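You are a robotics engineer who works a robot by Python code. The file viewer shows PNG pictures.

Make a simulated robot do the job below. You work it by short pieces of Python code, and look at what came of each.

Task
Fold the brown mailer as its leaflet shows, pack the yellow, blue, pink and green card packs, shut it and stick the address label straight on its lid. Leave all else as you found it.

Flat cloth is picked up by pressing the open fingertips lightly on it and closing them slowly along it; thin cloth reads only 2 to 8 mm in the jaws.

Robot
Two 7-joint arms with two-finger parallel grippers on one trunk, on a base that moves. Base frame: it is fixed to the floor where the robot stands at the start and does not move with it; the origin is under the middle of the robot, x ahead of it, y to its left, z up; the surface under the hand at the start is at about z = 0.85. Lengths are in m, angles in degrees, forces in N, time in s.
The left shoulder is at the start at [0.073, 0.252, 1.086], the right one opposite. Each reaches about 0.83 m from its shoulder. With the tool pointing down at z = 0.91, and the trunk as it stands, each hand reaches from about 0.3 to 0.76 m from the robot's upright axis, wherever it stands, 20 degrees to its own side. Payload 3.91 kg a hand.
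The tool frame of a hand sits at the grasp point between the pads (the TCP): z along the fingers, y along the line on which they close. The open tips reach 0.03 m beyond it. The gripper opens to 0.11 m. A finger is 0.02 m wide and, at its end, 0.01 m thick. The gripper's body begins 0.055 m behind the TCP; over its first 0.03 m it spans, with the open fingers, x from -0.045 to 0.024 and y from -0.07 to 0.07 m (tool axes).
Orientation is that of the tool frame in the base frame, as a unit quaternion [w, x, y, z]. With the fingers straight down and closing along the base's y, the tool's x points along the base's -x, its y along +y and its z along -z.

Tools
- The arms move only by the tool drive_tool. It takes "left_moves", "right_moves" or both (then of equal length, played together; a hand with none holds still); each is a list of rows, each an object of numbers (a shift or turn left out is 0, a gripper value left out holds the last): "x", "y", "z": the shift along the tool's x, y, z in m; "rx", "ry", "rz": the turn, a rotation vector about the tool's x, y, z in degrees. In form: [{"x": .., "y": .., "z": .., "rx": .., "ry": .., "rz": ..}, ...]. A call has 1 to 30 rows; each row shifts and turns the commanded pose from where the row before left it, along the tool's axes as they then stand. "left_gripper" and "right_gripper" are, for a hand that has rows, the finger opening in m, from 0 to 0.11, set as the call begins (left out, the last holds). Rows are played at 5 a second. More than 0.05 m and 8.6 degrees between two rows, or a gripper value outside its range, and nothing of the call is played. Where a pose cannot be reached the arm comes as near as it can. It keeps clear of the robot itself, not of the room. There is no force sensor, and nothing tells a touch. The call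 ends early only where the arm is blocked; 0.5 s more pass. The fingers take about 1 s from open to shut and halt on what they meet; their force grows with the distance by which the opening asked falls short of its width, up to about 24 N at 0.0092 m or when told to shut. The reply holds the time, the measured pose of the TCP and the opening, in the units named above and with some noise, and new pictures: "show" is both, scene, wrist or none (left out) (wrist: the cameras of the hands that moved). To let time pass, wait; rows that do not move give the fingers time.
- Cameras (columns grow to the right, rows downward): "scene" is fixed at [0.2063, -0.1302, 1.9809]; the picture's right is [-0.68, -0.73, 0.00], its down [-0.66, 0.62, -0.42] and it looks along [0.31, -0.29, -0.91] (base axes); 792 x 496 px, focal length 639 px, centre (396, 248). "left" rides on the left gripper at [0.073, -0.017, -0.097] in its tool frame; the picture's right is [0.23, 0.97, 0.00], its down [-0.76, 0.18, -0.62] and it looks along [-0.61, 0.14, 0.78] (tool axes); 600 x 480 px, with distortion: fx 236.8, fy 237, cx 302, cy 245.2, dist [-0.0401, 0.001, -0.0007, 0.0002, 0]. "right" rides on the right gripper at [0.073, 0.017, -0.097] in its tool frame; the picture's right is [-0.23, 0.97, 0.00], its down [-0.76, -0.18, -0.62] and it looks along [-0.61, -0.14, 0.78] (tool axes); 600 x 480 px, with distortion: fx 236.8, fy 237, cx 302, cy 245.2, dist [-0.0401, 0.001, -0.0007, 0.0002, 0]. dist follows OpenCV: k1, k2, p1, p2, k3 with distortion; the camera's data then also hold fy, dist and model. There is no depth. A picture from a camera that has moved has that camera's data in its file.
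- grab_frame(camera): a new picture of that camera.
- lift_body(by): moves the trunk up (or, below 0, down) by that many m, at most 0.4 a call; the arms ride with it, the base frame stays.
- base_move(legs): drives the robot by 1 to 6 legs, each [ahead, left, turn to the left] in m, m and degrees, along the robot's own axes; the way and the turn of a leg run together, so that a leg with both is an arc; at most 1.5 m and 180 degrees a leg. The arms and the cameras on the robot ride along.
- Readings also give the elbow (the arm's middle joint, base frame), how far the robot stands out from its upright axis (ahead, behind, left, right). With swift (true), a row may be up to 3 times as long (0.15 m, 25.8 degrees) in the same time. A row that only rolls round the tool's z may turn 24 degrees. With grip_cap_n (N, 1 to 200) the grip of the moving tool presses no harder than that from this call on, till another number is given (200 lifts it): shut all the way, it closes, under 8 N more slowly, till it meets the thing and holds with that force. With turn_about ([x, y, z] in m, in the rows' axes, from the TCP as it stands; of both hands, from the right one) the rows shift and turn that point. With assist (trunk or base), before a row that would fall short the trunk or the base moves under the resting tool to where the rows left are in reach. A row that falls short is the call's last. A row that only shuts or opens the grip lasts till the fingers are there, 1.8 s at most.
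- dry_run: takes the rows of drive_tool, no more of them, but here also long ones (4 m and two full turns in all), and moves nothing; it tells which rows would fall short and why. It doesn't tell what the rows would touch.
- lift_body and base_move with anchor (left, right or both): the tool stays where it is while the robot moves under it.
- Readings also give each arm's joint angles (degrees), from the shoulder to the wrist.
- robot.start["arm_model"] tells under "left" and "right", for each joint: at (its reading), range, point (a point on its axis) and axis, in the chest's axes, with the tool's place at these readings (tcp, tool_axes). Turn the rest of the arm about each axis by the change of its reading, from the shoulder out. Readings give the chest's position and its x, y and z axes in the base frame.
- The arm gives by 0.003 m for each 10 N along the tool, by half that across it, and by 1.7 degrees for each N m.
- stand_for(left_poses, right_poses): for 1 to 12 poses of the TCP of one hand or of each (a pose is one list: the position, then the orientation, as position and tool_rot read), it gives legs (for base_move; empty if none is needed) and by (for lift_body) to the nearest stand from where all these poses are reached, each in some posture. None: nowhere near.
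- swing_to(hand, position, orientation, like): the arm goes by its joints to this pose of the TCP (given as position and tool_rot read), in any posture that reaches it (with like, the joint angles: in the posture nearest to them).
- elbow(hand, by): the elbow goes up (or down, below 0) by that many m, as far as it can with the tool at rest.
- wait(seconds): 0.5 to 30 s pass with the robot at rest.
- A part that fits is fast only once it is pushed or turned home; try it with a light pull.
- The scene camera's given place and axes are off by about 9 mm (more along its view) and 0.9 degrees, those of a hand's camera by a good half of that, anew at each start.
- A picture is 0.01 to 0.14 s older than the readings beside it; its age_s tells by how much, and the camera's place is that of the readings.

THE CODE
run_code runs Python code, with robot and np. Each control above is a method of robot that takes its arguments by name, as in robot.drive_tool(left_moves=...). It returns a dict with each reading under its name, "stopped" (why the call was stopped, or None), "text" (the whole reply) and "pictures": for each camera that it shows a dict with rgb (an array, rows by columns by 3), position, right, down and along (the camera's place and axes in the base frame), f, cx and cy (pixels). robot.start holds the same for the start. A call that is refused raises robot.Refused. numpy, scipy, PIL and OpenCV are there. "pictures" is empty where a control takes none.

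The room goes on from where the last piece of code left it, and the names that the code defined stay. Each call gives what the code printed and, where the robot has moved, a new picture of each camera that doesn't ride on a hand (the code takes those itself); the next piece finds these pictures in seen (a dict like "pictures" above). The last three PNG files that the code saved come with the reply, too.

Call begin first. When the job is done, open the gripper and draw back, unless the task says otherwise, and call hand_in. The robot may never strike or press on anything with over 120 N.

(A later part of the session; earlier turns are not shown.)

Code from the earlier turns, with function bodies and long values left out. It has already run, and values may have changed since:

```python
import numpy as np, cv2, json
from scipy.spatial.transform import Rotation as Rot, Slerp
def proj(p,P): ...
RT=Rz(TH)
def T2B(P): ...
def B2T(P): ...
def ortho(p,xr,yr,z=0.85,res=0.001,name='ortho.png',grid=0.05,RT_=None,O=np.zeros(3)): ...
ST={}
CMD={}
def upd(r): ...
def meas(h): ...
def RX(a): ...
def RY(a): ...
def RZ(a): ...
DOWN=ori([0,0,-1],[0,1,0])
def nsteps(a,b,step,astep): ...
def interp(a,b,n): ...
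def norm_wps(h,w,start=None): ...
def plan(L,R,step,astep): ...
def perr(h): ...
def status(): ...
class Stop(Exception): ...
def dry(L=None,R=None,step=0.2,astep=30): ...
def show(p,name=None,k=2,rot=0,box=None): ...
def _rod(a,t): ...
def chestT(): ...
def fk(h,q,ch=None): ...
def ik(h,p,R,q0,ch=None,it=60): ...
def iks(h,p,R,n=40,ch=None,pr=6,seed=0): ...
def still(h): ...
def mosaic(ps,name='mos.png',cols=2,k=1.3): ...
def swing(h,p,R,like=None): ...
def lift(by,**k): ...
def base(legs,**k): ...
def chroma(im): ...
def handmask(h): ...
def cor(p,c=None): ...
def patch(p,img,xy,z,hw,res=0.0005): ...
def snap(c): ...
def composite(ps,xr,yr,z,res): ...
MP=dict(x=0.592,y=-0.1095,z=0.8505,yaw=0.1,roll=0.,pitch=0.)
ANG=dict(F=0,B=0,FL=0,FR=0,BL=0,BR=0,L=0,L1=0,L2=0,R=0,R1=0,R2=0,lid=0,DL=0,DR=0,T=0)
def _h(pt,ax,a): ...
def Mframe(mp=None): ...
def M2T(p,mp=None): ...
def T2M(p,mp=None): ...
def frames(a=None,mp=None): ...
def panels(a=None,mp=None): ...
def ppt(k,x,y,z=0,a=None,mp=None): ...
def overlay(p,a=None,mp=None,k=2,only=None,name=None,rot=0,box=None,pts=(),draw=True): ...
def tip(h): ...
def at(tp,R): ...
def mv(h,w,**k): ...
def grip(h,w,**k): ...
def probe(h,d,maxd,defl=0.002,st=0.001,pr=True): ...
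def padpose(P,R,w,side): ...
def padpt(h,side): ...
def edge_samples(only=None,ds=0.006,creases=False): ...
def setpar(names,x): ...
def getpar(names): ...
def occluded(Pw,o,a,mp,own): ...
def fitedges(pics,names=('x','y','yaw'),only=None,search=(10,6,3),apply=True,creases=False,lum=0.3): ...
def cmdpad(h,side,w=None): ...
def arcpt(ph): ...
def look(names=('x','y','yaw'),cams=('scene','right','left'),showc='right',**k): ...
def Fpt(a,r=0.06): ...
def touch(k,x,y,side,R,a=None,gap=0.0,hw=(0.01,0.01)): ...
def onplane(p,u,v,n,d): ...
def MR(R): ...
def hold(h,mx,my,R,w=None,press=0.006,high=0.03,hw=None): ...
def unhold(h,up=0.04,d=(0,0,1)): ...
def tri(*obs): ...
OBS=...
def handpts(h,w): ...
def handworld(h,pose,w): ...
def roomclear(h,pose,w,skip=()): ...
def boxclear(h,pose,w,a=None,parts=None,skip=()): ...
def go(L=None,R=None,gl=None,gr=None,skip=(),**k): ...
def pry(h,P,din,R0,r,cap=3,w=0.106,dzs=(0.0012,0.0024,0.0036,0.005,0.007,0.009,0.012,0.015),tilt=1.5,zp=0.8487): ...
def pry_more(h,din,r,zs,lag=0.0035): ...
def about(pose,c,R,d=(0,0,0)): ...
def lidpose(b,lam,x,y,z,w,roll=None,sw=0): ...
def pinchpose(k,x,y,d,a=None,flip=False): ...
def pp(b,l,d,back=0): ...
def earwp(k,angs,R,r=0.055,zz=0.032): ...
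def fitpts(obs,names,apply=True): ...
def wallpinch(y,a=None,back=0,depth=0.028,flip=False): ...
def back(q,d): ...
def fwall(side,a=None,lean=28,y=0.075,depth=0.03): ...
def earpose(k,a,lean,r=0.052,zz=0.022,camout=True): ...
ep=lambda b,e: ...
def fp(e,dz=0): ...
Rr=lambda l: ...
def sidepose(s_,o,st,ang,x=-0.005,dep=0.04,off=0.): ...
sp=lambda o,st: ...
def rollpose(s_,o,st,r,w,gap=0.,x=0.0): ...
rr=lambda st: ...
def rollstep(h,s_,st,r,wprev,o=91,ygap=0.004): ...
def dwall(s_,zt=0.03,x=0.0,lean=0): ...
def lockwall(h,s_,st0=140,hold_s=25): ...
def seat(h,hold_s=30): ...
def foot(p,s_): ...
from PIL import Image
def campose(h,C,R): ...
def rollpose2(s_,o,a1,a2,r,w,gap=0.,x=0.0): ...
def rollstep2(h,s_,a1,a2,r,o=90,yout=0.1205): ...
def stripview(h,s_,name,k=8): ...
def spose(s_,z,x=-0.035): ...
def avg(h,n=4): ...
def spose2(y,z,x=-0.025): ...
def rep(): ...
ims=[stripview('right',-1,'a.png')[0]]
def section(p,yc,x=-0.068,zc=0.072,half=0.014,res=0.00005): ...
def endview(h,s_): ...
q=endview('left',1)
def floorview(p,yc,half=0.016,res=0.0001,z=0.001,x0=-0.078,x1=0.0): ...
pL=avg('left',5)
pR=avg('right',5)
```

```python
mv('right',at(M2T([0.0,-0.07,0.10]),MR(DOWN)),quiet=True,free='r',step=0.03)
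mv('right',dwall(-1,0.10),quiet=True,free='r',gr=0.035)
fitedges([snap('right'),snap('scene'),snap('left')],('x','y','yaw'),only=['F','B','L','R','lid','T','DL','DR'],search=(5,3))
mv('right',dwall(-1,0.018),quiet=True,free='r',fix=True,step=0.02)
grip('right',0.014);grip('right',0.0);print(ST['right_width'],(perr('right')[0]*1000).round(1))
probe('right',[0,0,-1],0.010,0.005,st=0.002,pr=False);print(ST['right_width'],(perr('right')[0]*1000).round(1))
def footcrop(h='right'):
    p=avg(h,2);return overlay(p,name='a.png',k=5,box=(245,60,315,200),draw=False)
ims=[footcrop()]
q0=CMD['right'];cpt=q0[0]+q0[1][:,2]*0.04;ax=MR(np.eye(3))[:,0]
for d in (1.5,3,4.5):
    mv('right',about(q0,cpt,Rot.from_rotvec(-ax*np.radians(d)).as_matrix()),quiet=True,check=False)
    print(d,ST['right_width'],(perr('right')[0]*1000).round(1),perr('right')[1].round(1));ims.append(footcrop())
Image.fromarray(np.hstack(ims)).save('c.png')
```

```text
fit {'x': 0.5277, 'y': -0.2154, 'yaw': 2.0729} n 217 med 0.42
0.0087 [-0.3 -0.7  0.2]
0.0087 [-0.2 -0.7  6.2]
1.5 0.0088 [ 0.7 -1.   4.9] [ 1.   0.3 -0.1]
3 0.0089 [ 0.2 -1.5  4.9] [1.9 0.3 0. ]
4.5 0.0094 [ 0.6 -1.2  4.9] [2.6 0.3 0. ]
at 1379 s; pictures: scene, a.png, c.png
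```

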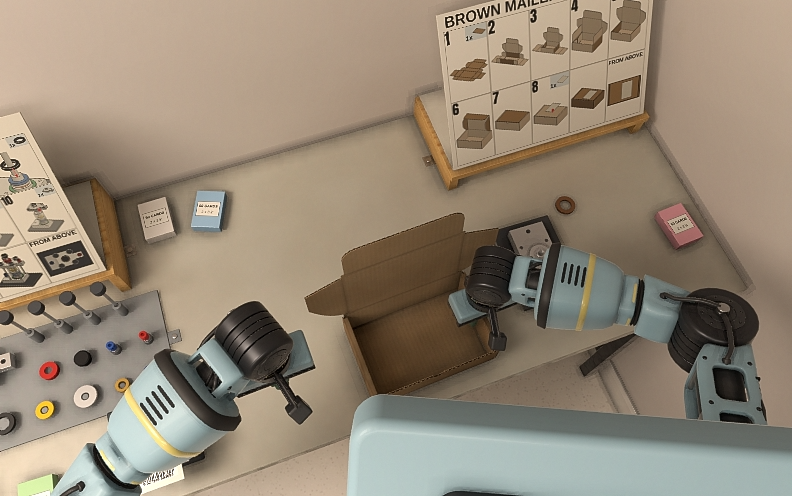

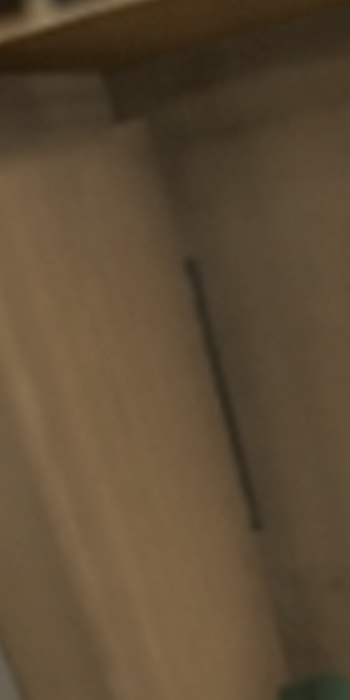

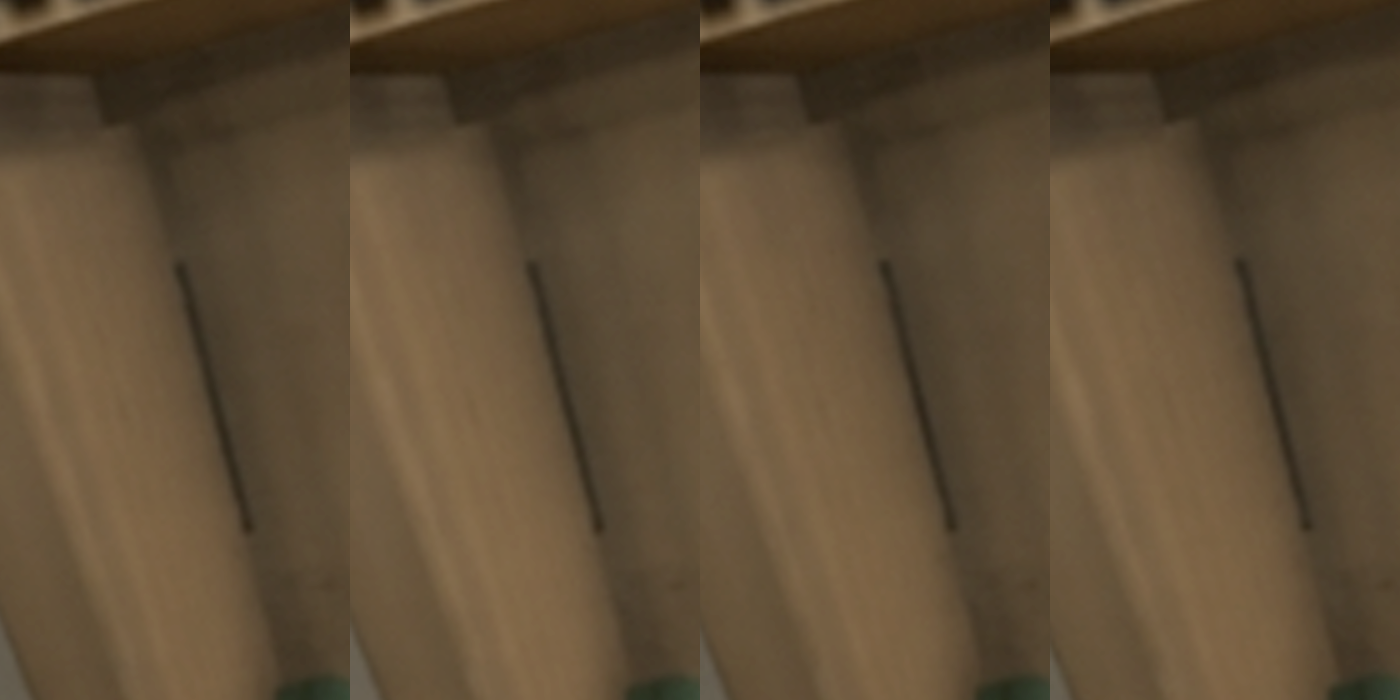

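```python
mv('right',about(q0,cpt,Rot.from_rotvec(-ax*np.radians(1.5)).as_matrix()),quiet=True,check=False)
ims=[]
for cap in (16,10,6):
    mv('right',(CMD['right'][0]-[0,0,0.003],None),gr=0.0,grip_cap_n=cap,quiet=True,check=False,step=0.001)
    print(cap,ST['right_width'],(perr('right')[0]*1000).round(1),T2M(tip('right')).round(4))
    if T2M(tip('right'))[2]<0.007: break
ims.append(footcrop())
grip('right',0.014,grip_cap_n=200);print(T2M(tip('right')).round(4));ims.append(footcrop())
grip('right',0.035);ims.append(footcrop())
Image.fromarray(np.hstack(ims)).save('c.png')
mv('right',dwall(-1,0.11),quiet=True,step=0.02)
grip('right',0.0)
mv('right',endview('right',-1),quiet=True,free='r');pR=avg('right')
Image.fromarray(section(pR,-0.110)).save('d.png')
```

```text
16 0.0092 [0.4 0.3 7.6] [ 0.0006 -0.1117  0.0166]
10 0.0096 [0.3 1.8 6.1] [ 0.0005 -0.1103  0.0121]
6 0.0096 [0.1 0.6 6. ] [ 1.000e-04 -1.115e-01  9.000e-03]
[-1.000e-04 -1.146e-01  4.700e-03]
at 1387 s; pictures: scene, a.png, c.png, d.png
```

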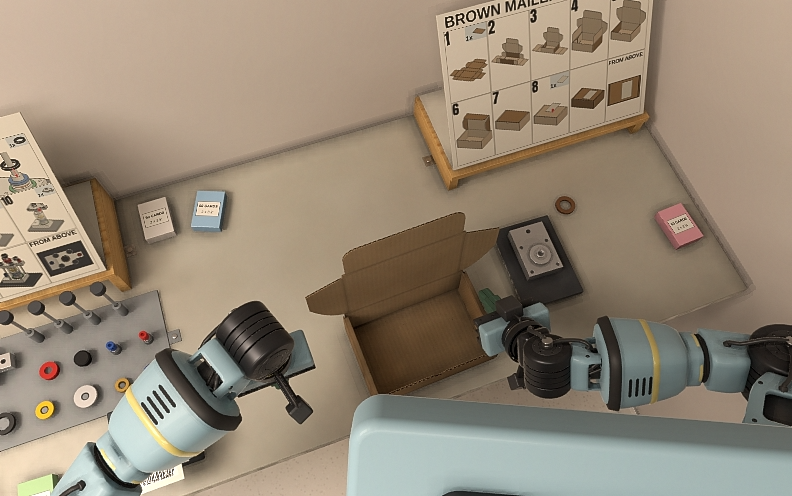

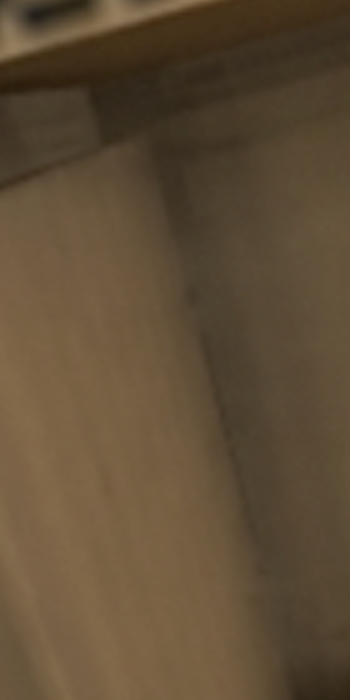

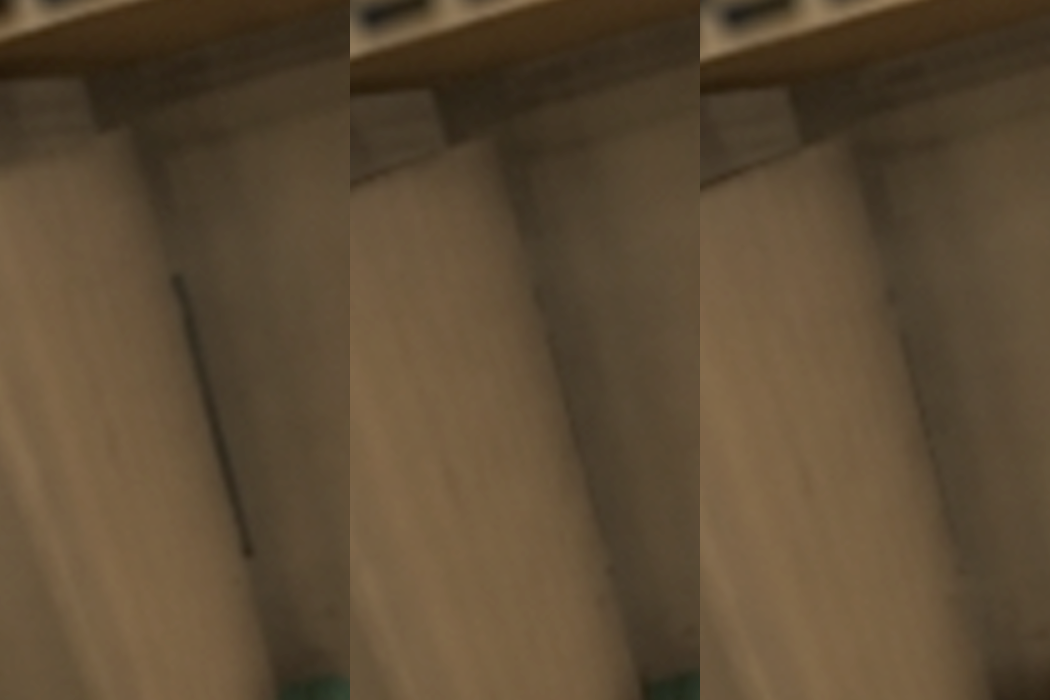

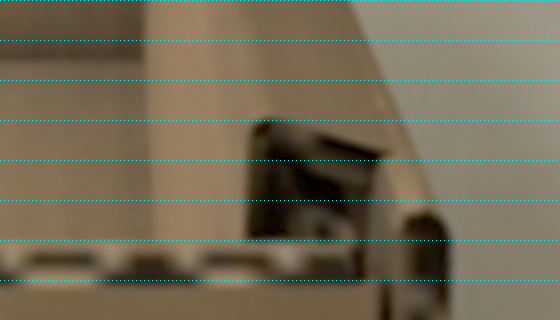

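```python
fitedges([pR,snap('scene'),snap('left')],('x','y','yaw'),only=['F','B','L','R','lid','T','DL','DR'],search=(5,3))
mv('right',spose2(-0.106,0.095),quiet=True,free='r')
mv('right',spose2(-0.106,0.082),quiet=True,free='r',fix=True,step=0.01)
ims=[section(avg('right'),-0.110)]
for z in (0.077,0.073,0.070,0.067,0.065):
    mv('right',spose2(-0.106,z),quiet=True,step=0.002);rep()
ims.append(section(avg('right'),-0.110))
upd(robot.wait(seconds=15));rep()
for z in (0.072,0.077,0.082): mv('right',spose2(-0.106,z),quiet=True,step=0.002)
ims.append(section(avg('right'),-0.110))
mv('right',spose2(-0.106,0.095),quiet=True)
mv('right',endview('right',-1),quiet=True,free='r');ims.append(section(avg('right'),-0.110))
Image.fromarray(np.vstack([np.hstack(ims[:2]),np.hstack(ims[2:])])).save('d.png')
```

```text
fit {'x': 0.528, 'y': -0.2148, 'yaw': 2.0725} n 221 med 0.49
[-0.0254 -0.1062  0.0776] [-0.4 -0.2  0.6]
[-0.0247 -0.1071  0.0739] [ 0.1 -1.   0.8]
[-0.0253 -0.1055  0.0738] [-0.6  0.5  3.7]
[-0.0246 -0.1059  0.0737] [0.  0.1 6.5]
[-0.0245 -0.1058  0.0734] [-0.1  0.1  8.2]
[-0.0247 -0.1052  0.0716] [-0.2  0.7  6.4]
at 1412 s; pictures: scene, d.png
```

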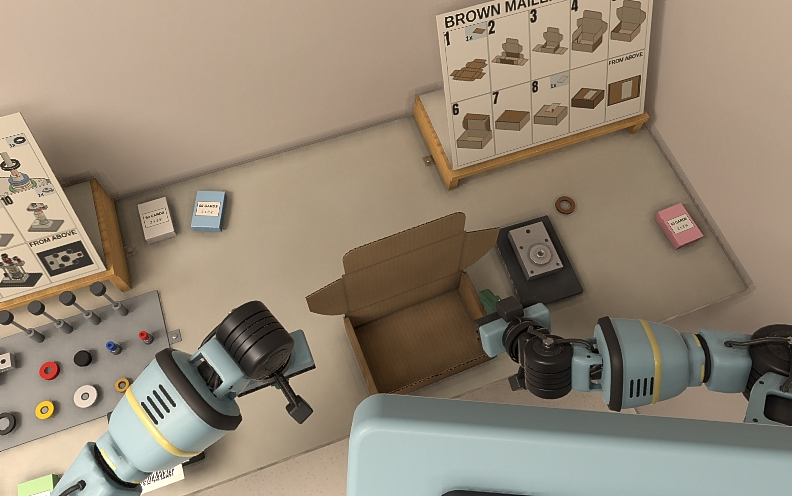

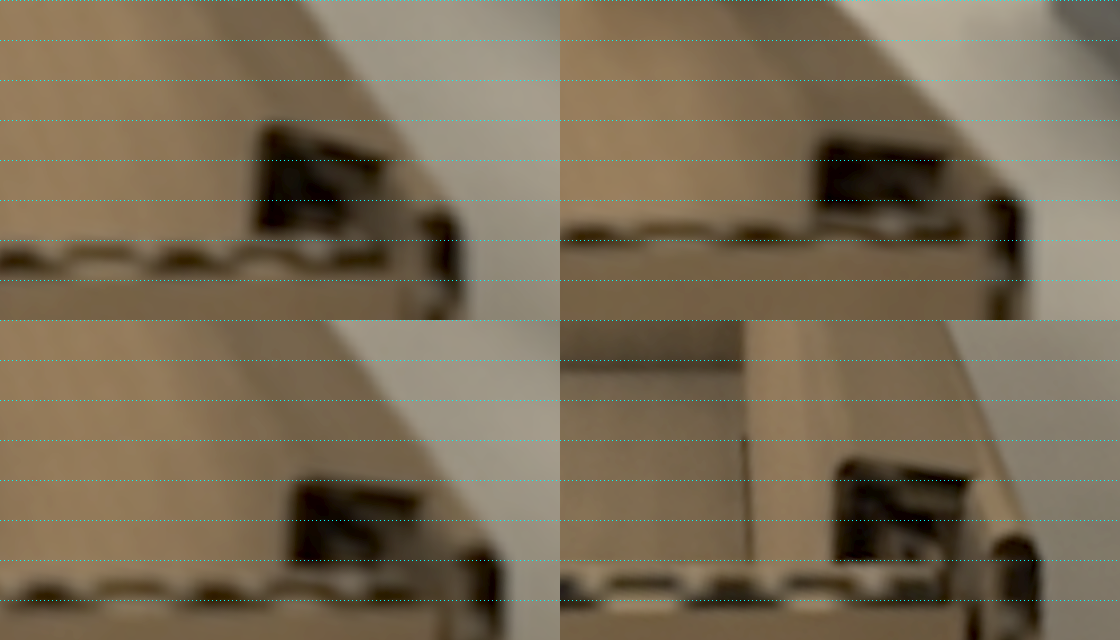

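```python
ANG.update(R=89.5,R1=82,R2=98,L=89.5,L1=82,L2=98)
mv('right',(CMD['right'][0]+[0,0,0.03],None),quiet=True)
mv('right',(np.array([0.48,-0.47,1.06]),MR(DOWN)),quiet=True,free='r')
print(OBS)
grip('left',0.10)
mv('left',(np.array([0.50,0.47,1.03]),DOWN),quiet=True,free='l');status()
p1=snap('left');overlay(p1,name='l5.png',draw=False)
```

```text
{'backwall': ([1.003, -2, 0], [2, 2, 3]), 'rightwall': ([-1, -2, 0], [2, -0.85, 3]), 'bench': ([0.418, -2, 0.8], [2, 2, 0.8506]), 'plate': ([0.52, -0.55, 0.8], [0.695, -0.42, 0.868]), 'disp': ([0.43, 0.19, 0.8], [0.58, 0.32, 0.93]), 'tray': ([0.58, 0.21, 0.8], [0.8, 0.9, 0.89]), 'screws': ([0.75, 0.25, 0.8], [0.8, 0.6, 0.96]), 'blue': ([0.868, 0.04, 0.8], [0.96, 0.125, 0.878]), 'white': ([0.885, 0.15, 0.8], [0.97, 0.215, 0.878]), 'standR0': ([0.808, -0.85, 0.8], [1.01, -0.38, 0.91]), 'standL0': ([0.805, 0.25, 0.8], [1.01, 0.8, 0.91]), 'standR1': ([0.8330000000000001, -0.85, 0.8], [1.01, -0.38, 0.9520000000000001]), 'standL1': ([0.8300000000000001, 0.25, 0.8], [1.01, 0.8, 0.9520000000000001]), 'standR2': ([0.8580000000000001, -0.85, 0.8], [1.01, -0.38, 0.994]), 'standL2': ([0.8550000000000001, 0.25, 0.8], [1.01, 0.8, 0.994]), 'standR3': ([0.883, -0.85, 0.8], [1.01, -0.38, 1.036]), 'standL3': ([0.8800000000000001, 0.25, 0.8], [1.01, 0.8, 1.036]), 'standR4': ([0.908, -0.85, 0.8], [1.01, -0.38, 1.078]), 'standL4': ([0.905, 0.25, 0.8], [1.01, 0.8, 1.078]), 'standR5': ([0.933, -0.85, 0.8], [1.01, -0.38, 1.12]), 'standL5': ([0.93, 0.25, 0.8], [1.01, 0.8, 1.12]), 'standR6': ([0.9580000000000001, -0.85, 0.8], [1.01, -0.38, 1.162]), 'standL6': ([0.9550000000000001, 0.25, 0.8], [1.01, 0.8, 1.162]), 'part': ([0.56, -0.535, 0.8], [0.68, -0.44, 0.897])}
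left pos [0.498  0.4763 1.0244] err mm [-2.   6.3 -5.6] deg [-0.6 -0.   0.1] w 0.0998 q [77.3, 72.9, -69.1, 74.4, 84.5, -89.3, 0.3] elb [0.19 0.45 1.22]
right pos [ 0.4847 -0.4692  1.06  ] err mm [4.7 0.8 0. ] deg [ 0.  -0.1 -0.2] w 0.0003 q [89.4, 65.6, -80.2, 108.7, 87.1, -92.8, 41.0] elb [ 0.24 -0.66  1.24]
at 1418 s; pictures: scene, l5.png
```

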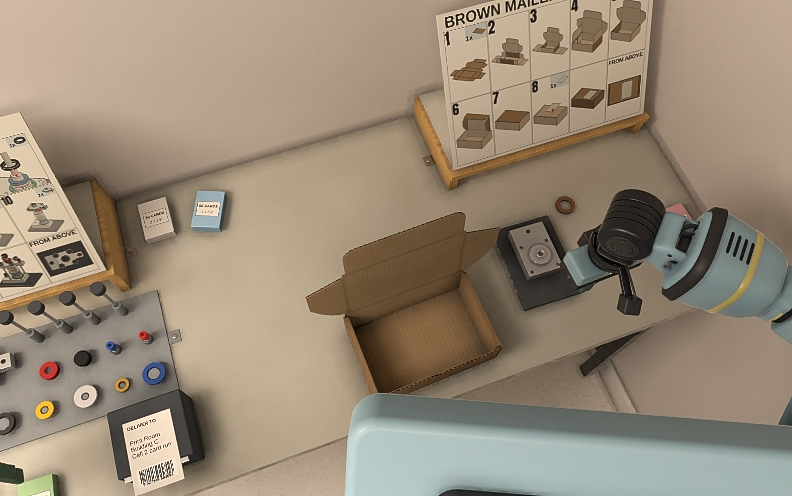

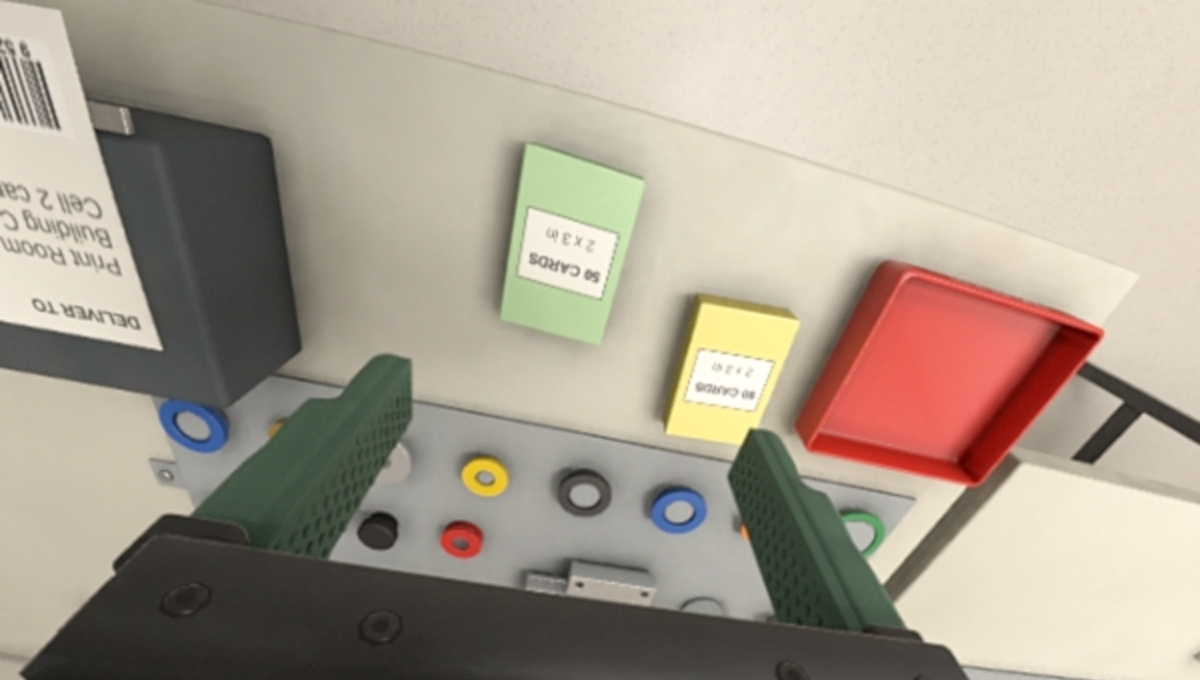

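```python
p1=avg('left',2)
mv('left',(np.array([0.53,0.54,0.975]),DOWN),quiet=True,free='l');status()
p2=avg('left',2);overlay(p2,name='l5.png',draw=False);overlay(p1,name='l4.png',draw=False)
```

```text
left pos [0.5275 0.5369 0.9748] err mm [-2.5 -3.1 -0.2] deg [ 0.  -0.1  0.1] w 0.0998 q [76.5, 62.1, -69.2, 47.0, 81.7, -84.2, -16.6] elb [0.24 0.42 1.2 ]
right pos [ 0.485  -0.4692  1.0598] err mm [ 5.   0.8 -0.2] deg [ 0.  -0.1 -0.2] w 0.0003 q [89.4, 65.6, -80.2, 108.7, 87.1, -92.8, 41.0] elb [ 0.24 -0.66  1.24]
at 1419 s; pictures: scene, l5.png, l4.png
```

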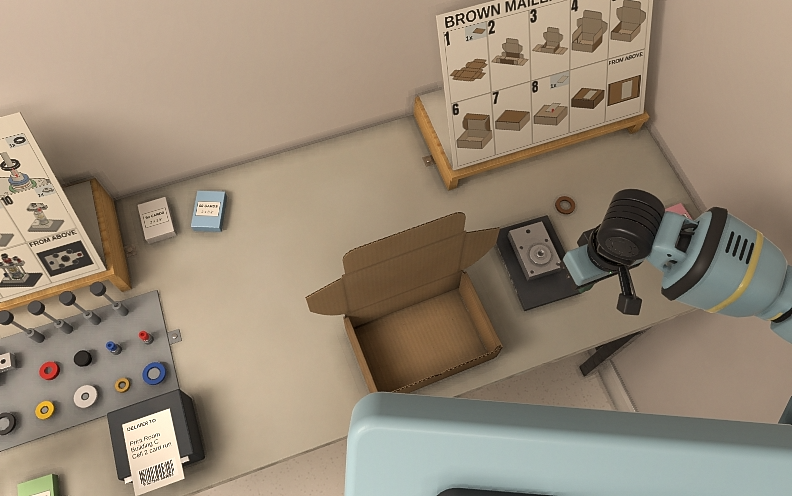

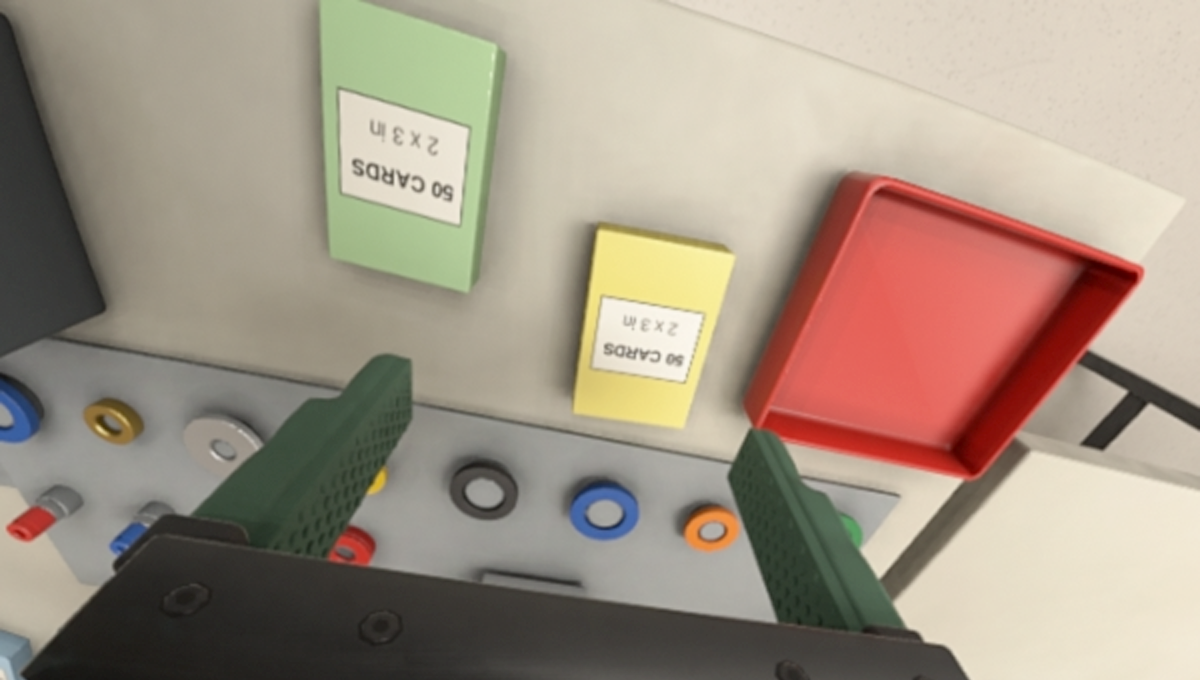

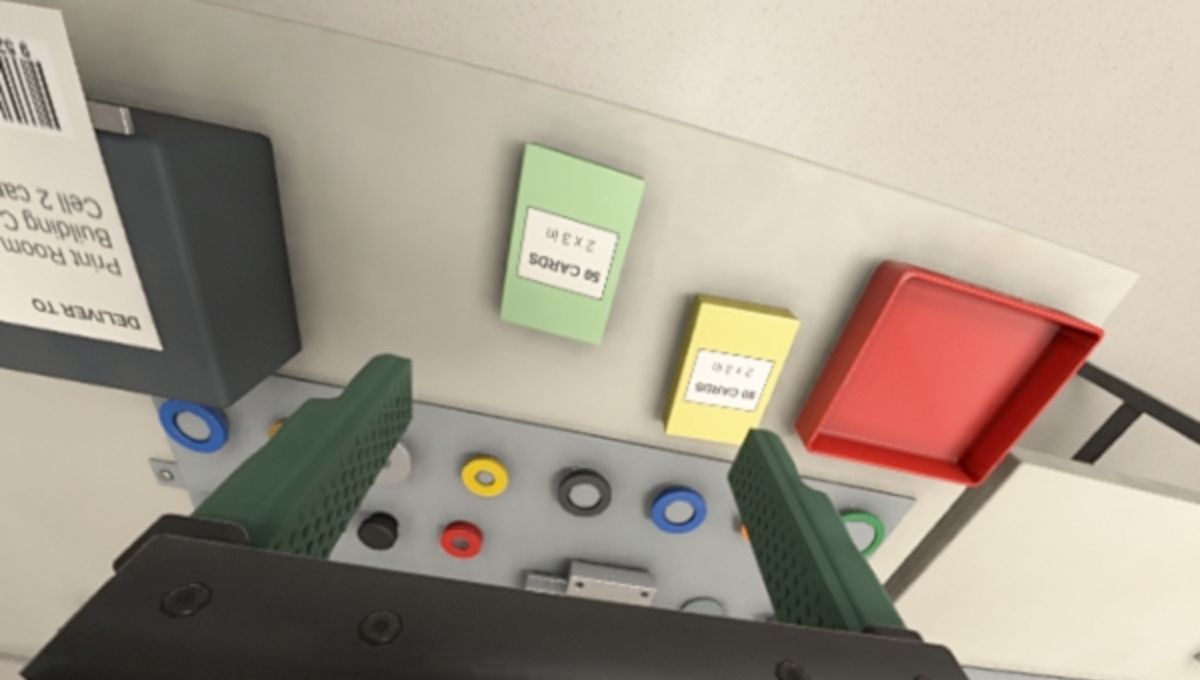

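```python
def h2(u,v): return ((u+0.5)/2-0.5,(v+0.5)/2-0.5)
for n,a,b in [('g far-R',(501,319),(331,258)),('g far-L',(600,345),(468,293)),('g near-L',(645,181),(499,44)),
              ('y near-R',(701,302),(599,229)),('y near-L',(800,321),(735,254)),('y far-R',(668,434),(574,414)),('y far-L',(742,445),(684,428)),
              ('red rim near',(908,264),(878,177)),('red rim far',(806,448),(757,428))]:
    P,e=tri((p1,*h2(*a)),(p2,*h2(*b)));print(n,P.round(4),e)
ortho(p2,(0.40,0.66),(0.36,0.72),z=0.869,res=0.0004,grid=0.02);
```

```text
g far-R [0.5195 0.4317 0.869 ] [array([-0.3,  1. ]), array([ 0.3, -1.3])]
g far-L [0.5216 0.4857 0.8695] [array([-0.3,  1. ]), array([ 0.4, -1.3])]
g near-L [0.4422 0.4893 0.8637] [array([-0.2,  0.3]), array([ 0.3, -0.5])]
y near-R [0.4886 0.5331 0.8632] [array([-0.4,  0.5]), array([ 0.4, -0.8])]
y near-L [0.4848 0.5878 0.8659] [array([-0.4,  0.4]), array([ 0.5, -0.6])]
y far-R [0.5647 0.5378 0.8738] [array([-0.2,  0.9]), array([ 0.2, -1.2])]
y far-L [0.5831 0.6042 0.8332] [array([-0.1,  0.3]), array([ 0.1, -0.4])]
red rim near [0.4463 0.6388 0.849 ] [array([-0.9,  0.4]), array([ 1.1, -0.6])]
red rim far [0.5563 0.6276 0.8692] [array([-0. ,  0.1]), array([ 0.1, -0.1])]
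at 1419 s; pictures: ortho.png
```

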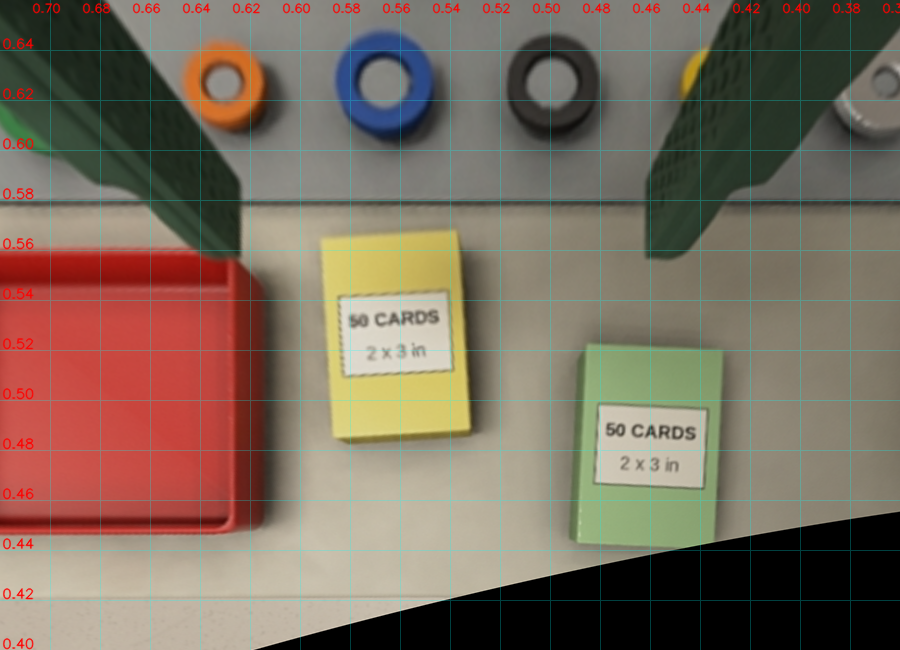

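```python
OBS['red']=([0.445,0.622,0.8],[0.562,0.76,0.872])
PH=0.018
def packpose(c,yaw,z=0.8535,lean=10,off=-0.008):
    Rz=RZ(yaw);return at(np.array([c[0],c[1],z])+Rz[:,0]*off+[0,0,0.01*np.sin(np.radians(lean))],Rz@RY(-lean)@DOWN)
def placepose(y,layer,x=0.02,dz=0.0,**k):
    c=M2T([x,y,0]);return packpose(c,MP['yaw'],z=0.8535+0.0022+layer*PH+dz,**k)
for y in (0.04,-0.04):
    for h in ('left','right'):
        print(h,y,boxclear(h,placepose(y,0),0.068),boxclear(h,placepose(y,0,dz=0.1),0.068))
qy=packpose((0.526,0.5615),3.7);print(roomclear('left',qy,0.07))
mv('left',(qy[0]+[0,0,0.05],qy[1]),gl=0.072,quiet=True,free='l',fix=True)
p=snap('left');overlay(p,name='l5.png',draw=False);ortho(p,(0.44,0.62),(0.46,0.66),z=0.869,res=0.0004,grid=0.02);status()
```

```text
left 0.04 {'body': (0.014, 'L2'), 'finger': (0.004, 'base'), 'wrist': (0.049, 'lid'), 'cam': (0.032, 'F')} {'body': (0.048, 'DL'), 'finger': (0.041, 'L2'), 'wrist': (0.061, 'T'), 'cam': (0.13, 'F')}
right 0.04 {'body': (0.014, 'L2'), 'finger': (0.004, 'base'), 'wrist': (0.049, 'lid'), 'cam': (0.032, 'F')} {'body': (0.048, 'DL'), 'finger': (0.041, 'L2'), 'wrist': (0.061, 'T'), 'cam': (0.13, 'F')}
left -0.04 {'body': (0.014, 'R2'), 'finger': (0.004, 'base'), 'wrist': (0.049, 'lid'), 'cam': (0.032, 'F')} {'body': (0.048, 'DR'), 'finger': (0.041, 'R2'), 'wrist': (0.061, 'T'), 'cam': (0.13, 'F')}
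right -0.04 {'body': (0.014, 'R2'), 'finger': (0.004, 'base'), 'wrist': (0.049, 'lid'), 'cam': (0.032, 'F')} {'body': (0.048, 'DR'), 'finger': (0.041, 'R2'), 'wrist': (0.061, 'T'), 'cam': (0.13, 'F')}
(0.0126, 'red', np.str_('finger'))
left pos [0.5128 0.5626 0.9341] err mm [-0.   2.  -0.7] deg [ 0.2 -0.2  0.3] w 0.0717 q [65.9, 68.6, -65.9, 52.9, 87.2, -68.3, -14.6] elb [0.2  0.44 1.19]
right pos [ 0.4847 -0.4693  1.0597] err mm [ 4.7  0.7 -0.3] deg [ 0.  -0.1 -0.2] w 0.0003 q [89.4, 65.6, -80.2, 108.7, 87.1, -92.8, 41.0] elb [ 0.24 -0.65  1.23]
at 1421 s; pictures: scene, l5.png, ortho.png
```

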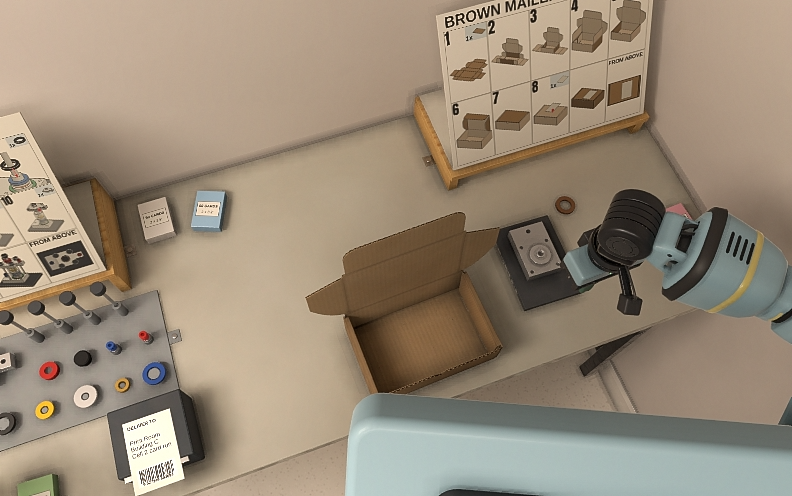

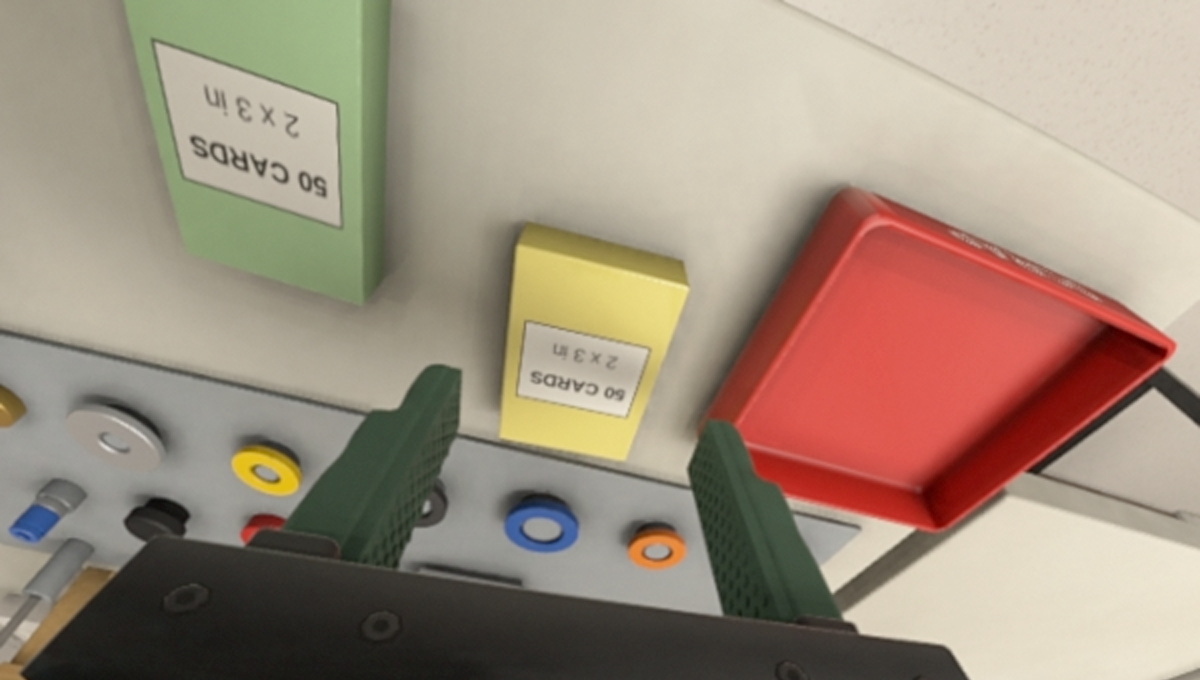

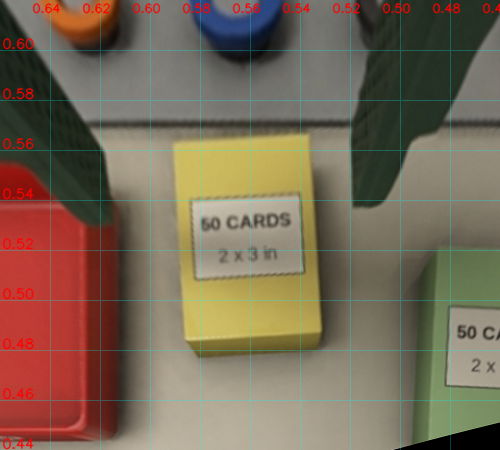

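```python
qy=packpose((0.525,0.561),3.7)
mv('left',(qy[0]+[0,0,0.022],qy[1]),quiet=True,free='l',fix=True,step=0.015,gl=0.070)
mv('left',qy,quiet=True,free='l',fix=True,step=0.008)
grip('left',0.0,grip_cap_n=14);print(ST['left_width'],perr('left')[0]*1000)
GZ={'left':meas('left')[0][2]-qy[0][2]}
mv('left',(qy[0]+[0,0,0.02],qy[1]),quiet=True,step=0.006)
mv('left',(qy[0]+[0,-0.01,0.14],qy[1]),quiet=True,step=0.025);print(ST['left_width'])
p=snap('left');overlay(p,name='l5.png',draw=False)
```

```text
0.0544 [ 0.74704345  1.26841887 -0.18071437]
0.0544
at 1428 s; pictures: scene, l5.png
```

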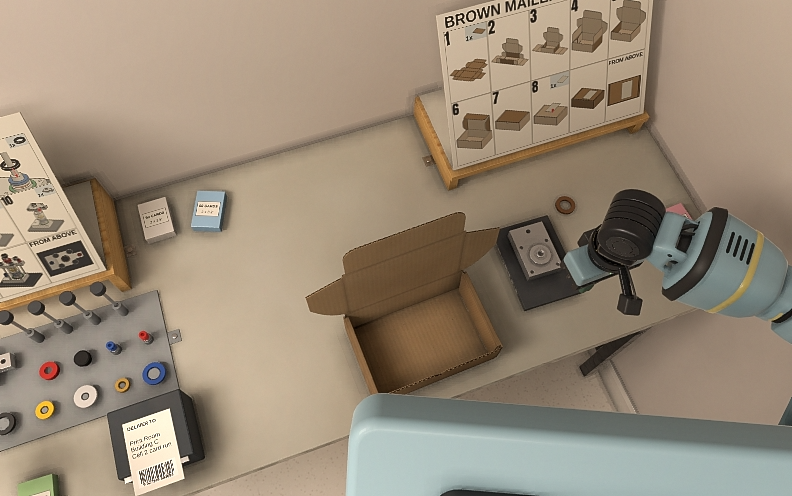

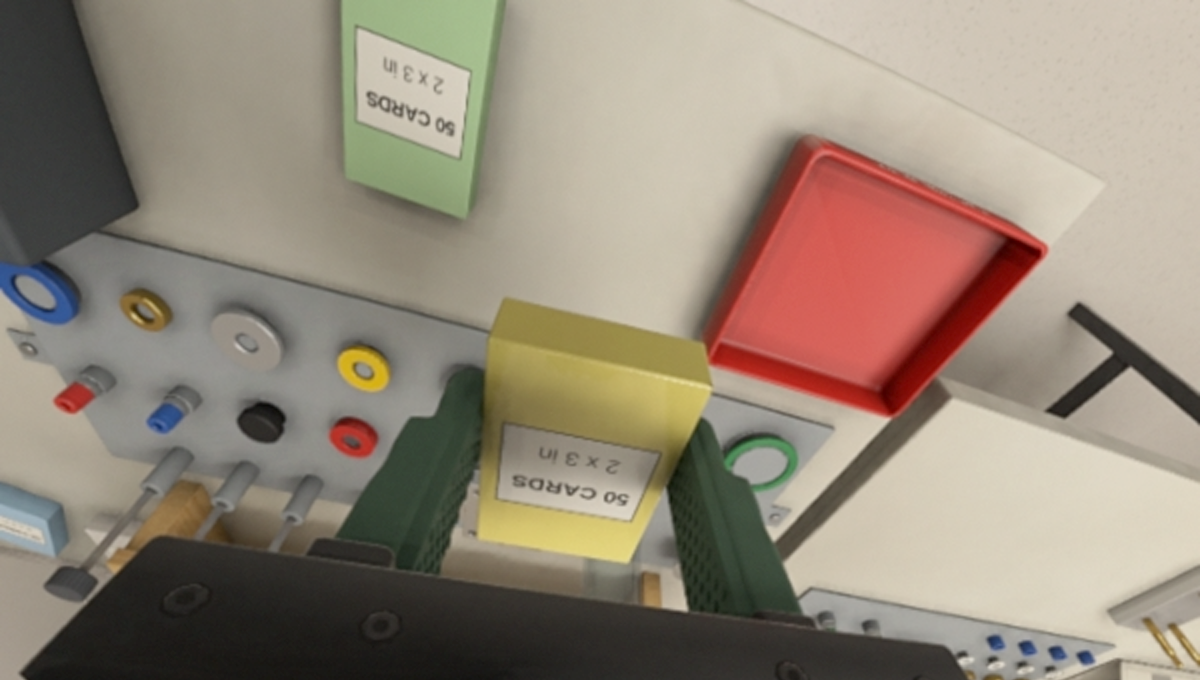

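```python
def place(h,y,layer,wopen=0.066):
    q=placepose(y,layer)
    hi=np.array([q[0][0]-0.02,q[0][1],1.025])
    mv(h,(hi,q[1]),quiet=True,free=h[0],step=0.04)
    mv(h,(q[0]+[-0.004,0,0.03],q[1]),quiet=True,free=h[0],fix=True,step=0.02)
    mv(h,(q[0]+[0,0,0.006],q[1]),quiet=True,free=h[0],fix=True,step=0.01)
    probe(h,[0,0,-1],0.012,0.002,st=0.002,pr=False)
    print('down: dz %.1f'%((meas(h)[0][2]-q[0][2])*1000),(perr(h)[0]*1000).round(1),ST[h+'_width'])
    mv(h,(CMD[h][0]+[0,0,0.0015],None),quiet=True,check=False)
    grip(h,wopen,grip_cap_n=200)
    mv(h,(CMD[h][0]+[0,0,0.03],None),quiet=True,step=0.012)
    mv(h,(hi,None),quiet=True,step=0.03)
mv('left',(np.array([0.50,0.05,1.025]),MR(RY(-10)@DOWN)),quiet=True,free='l',step=0.04);print(ST['left_width'])
place('left',0.04,0)
ps=look(names=('x','y','yaw'),cams=('scene','left'),showc=['left'],only=['F','B','L','R','lid','T','DL','DR'],search=(5,3))
```

```text
0.0544
down: dz 1.5 [ 0.3 -2.7  5.5] 0.0542
fit {'x': 0.5278, 'y': -0.2154, 'yaw': 2.0779} n 196 med 0.50
at 1441 s; pictures: scene, left.png
```

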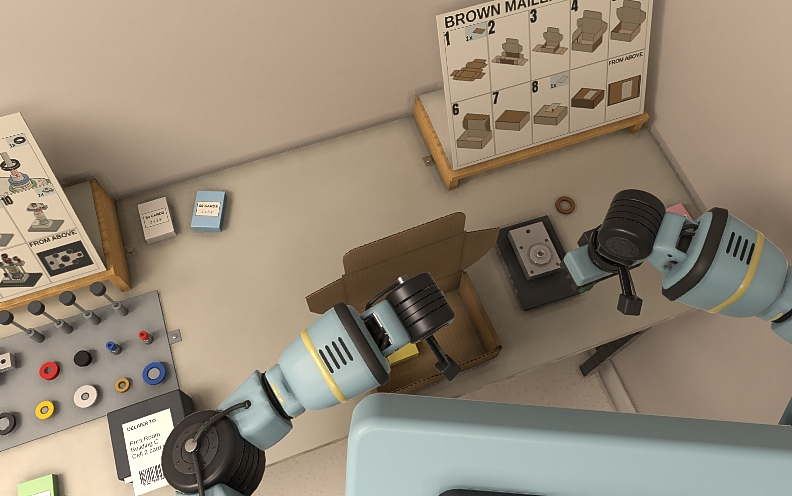

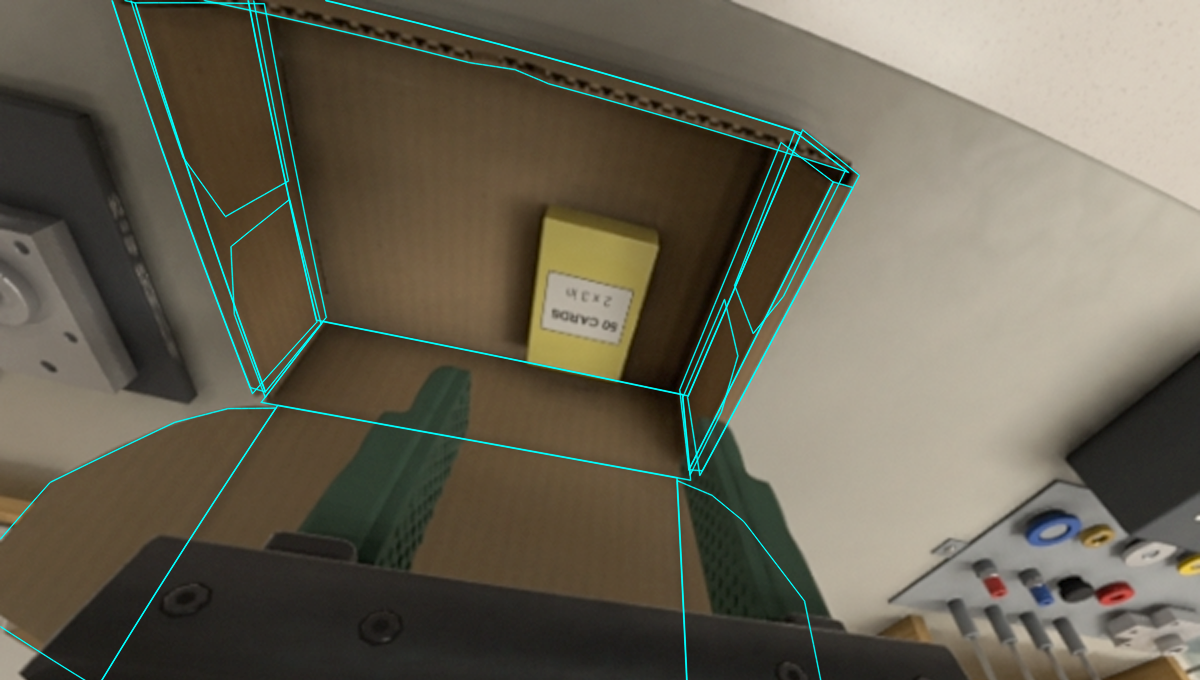

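```python
ortho(ps['scene'],(0.82,1.0),(-0.02,0.25),z=0.869,res=0.0004,grid=0.02)
print(ST.keys())
```

```text
dict_keys(['stopped', 'time', 'left_position', 'left_tool_rot', 'left_width', 'left_joint angles', 'left_elbow', 'right_position', 'right_tool_rot', 'right_width', 'right_joint angles', 'right_elbow', 'trunk travel left (down, up)', 'robot x, y, heading', 'stands out', 'chest position', 'chest axes', "right joints allow a turn about the tool's z of", "left joints allow a turn about the tool's z of", 'right hand out of reach, approached as far as the arm can'])
at 1441 s; pictures: ortho.png
```

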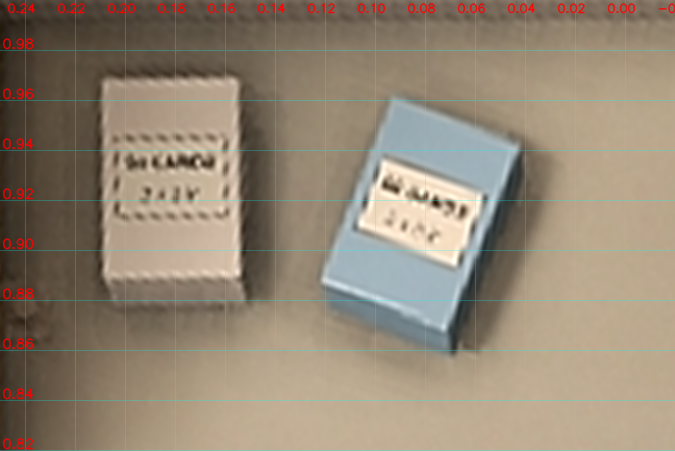

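```python
print(chestT(),ST['stands out'],ST['trunk travel left (down, up)'])
for lean in (10,18):
    q=packpose((0.914,0.081),-21,lean=lean)
    for dx in (0,0.10,0.14,0.18):
        c,Rc=chestT()
        print(lean,dx,end=' ');o=iks('left',q[0]-[dx,0,0],q[1],n=10,pr=1)
q=packpose((0.59,-0.785),0);iks('right',q[0],q[1],n=20,pr=3)
```

```text
(array([ 0.05552247, -0.11364183,  1.2582    ]), array([[ 9.89665382e-01, -4.40129361e-03,  1.43457897e-01],
       [ 4.41486009e-03,  9.99961004e-01,  6.01593784e-04],
       [-1.43500000e-01,  0.00000000e+00,  9.89700000e-01]])) [0.481, 0.28, 0.312, 0.614] [-0.51, 0.005]
10 0 none
10 0.1 none
10 0.14 none
10 0.18 none
18 0 none
18 0.1 none
18 0.14 none
18 0.18 margin 40 [ 76.  17. -77.  42.  70. -60.   4.] elbow [0.38 0.21 1.14]
none
at 1441 s; pictures: none, as the robot has not moved
```

```python
def posel(q):
    R=RT@q[1];x,y,z,w=Rot.from_matrix(R).as_quat();return [float(v) for v in list(T2B(q[0]))+[w,x,y,z]]
q=packpose((0.914,0.081),-21,lean=15)
print(robot.stand_for(left_poses=[posel(q),posel((q[0]+[0,0,0.1],q[1])),posel(placepose(-0.04,0,lean=15))])['text'])
q2=packpose((0.59,-0.785),0)
print(robot.stand_for(right_poses=[posel(q2),posel(placepose(-0.04,1))])['text'])
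for dz in (0,0.08,0.15):
  for dx in (0.06,0.10,0.14):
    print(dz,dx,end=' ');iks('left',q[0]-[dx,0,-dz],q[1],n=8,pr=1)
ortho(snap('scene'),(0.50,0.70),(-0.88,-0.68),z=0.869,res=0.0004,grid=0.02);
```

```text
legs: [[0.225, 0.0, 0.0]]
by: -0.1
legs: [[0.15, -0.075, 0.0]]
by: 0.0
0 0.06 none
0 0.1 none
0 0.14 none
0.08 0.06 none
0.08 0.1 none
0.08 0.14 none
0.15 0.06 none
0.15 0.1 none
0.15 0.14 margin 17 [ 92.   6. -72.  19.  73. -75.  -9.] elbow [0.41 0.14 1.23]
at 1441 s; pictures: scene, ortho.png
```

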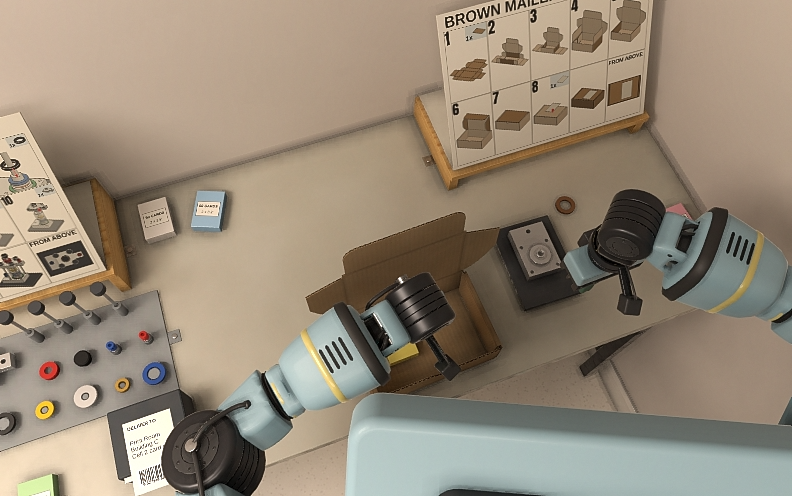

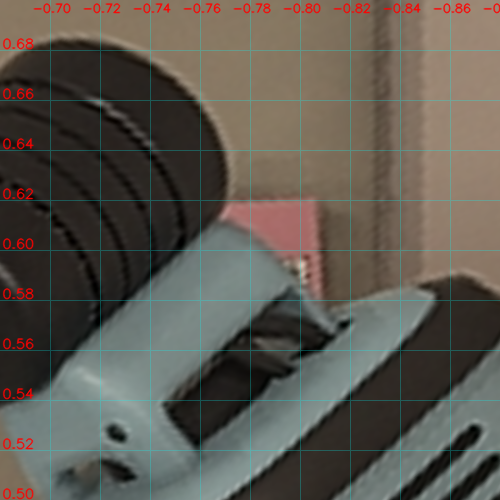

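```python
go(L=(np.array([0.46,0.12,1.06]),RY(-15)@DOWN),R=(np.array([0.42,-0.53,1.07]),RY(-10)@DOWN),free='lr')
r=base([[0.155,0,0]]);status()
q=packpose((0.914,0.081),-21,lean=24)
iks('left',q[0],q[1],n=8,pr=1);iks('left',q[0]+[-0.02,0,0.06],q[1],n=8,pr=1)
q2=packpose((0.58,-0.781),0);iks('right',q2[0],RX(-6)@q2[1],n=8,pr=2)
```

```text
left pos [0.463  0.1189 1.0594] err mm [ 3.  -1.1 -0.6] deg [0.  0.3 0.3] w 0.0664 q [77.3, 54.1, -68.1, 126.9, 69.3, -95.5, 67.7] elb [0.28 0.39 1.19]
right pos [ 0.4183 -0.5299  1.0699] err mm [-1.7  0.1 -0.1] deg [0.3 0.2 0.3] w 0.0003 q [86.7, 86.9, -78.1, 125.0, 83.8, -82.8, 38.6] elb [ 0.12 -0.7   1.25]
None [ 0.219 -0.112  0.   ] -23.6 [ 0.206 -0.113  1.26 ]
left pos [0.6129 0.1209 1.0601] err mm [0. 0. 0.] deg [0. 0. 0.] w 0.0664 q [77.3, 54.2, -68.2, 127.0, 69.0, -95.5, 67.8] elb [0.43 0.39 1.19]
right pos [ 0.5664 -0.5283  1.0708] err mm [0. 0. 0.] deg [0. 0. 0.] w 0.0003 q [86.7, 86.8, -78.1, 125.0, 83.8, -82.9, 38.6] elb [ 0.27 -0.7   1.25]
margin 31 [ 75.  13. -72.  33.  68. -54.  -2.] elbow [0.53 0.19 1.13]
margin 46 [ 77.  23. -72.  55.  65. -62.  10.] elbow [0.52 0.24 1.15]
margin 52 [ 72.  85. -95.  78.  89. -48.  -5.] elbow [ 0.28 -0.69  1.23]
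margin 34 [ 72.  11.  96.  78. -55. -79. -93.] elbow [ 0.51 -0.46  1.11]
at 1446 s; pictures: scene
```

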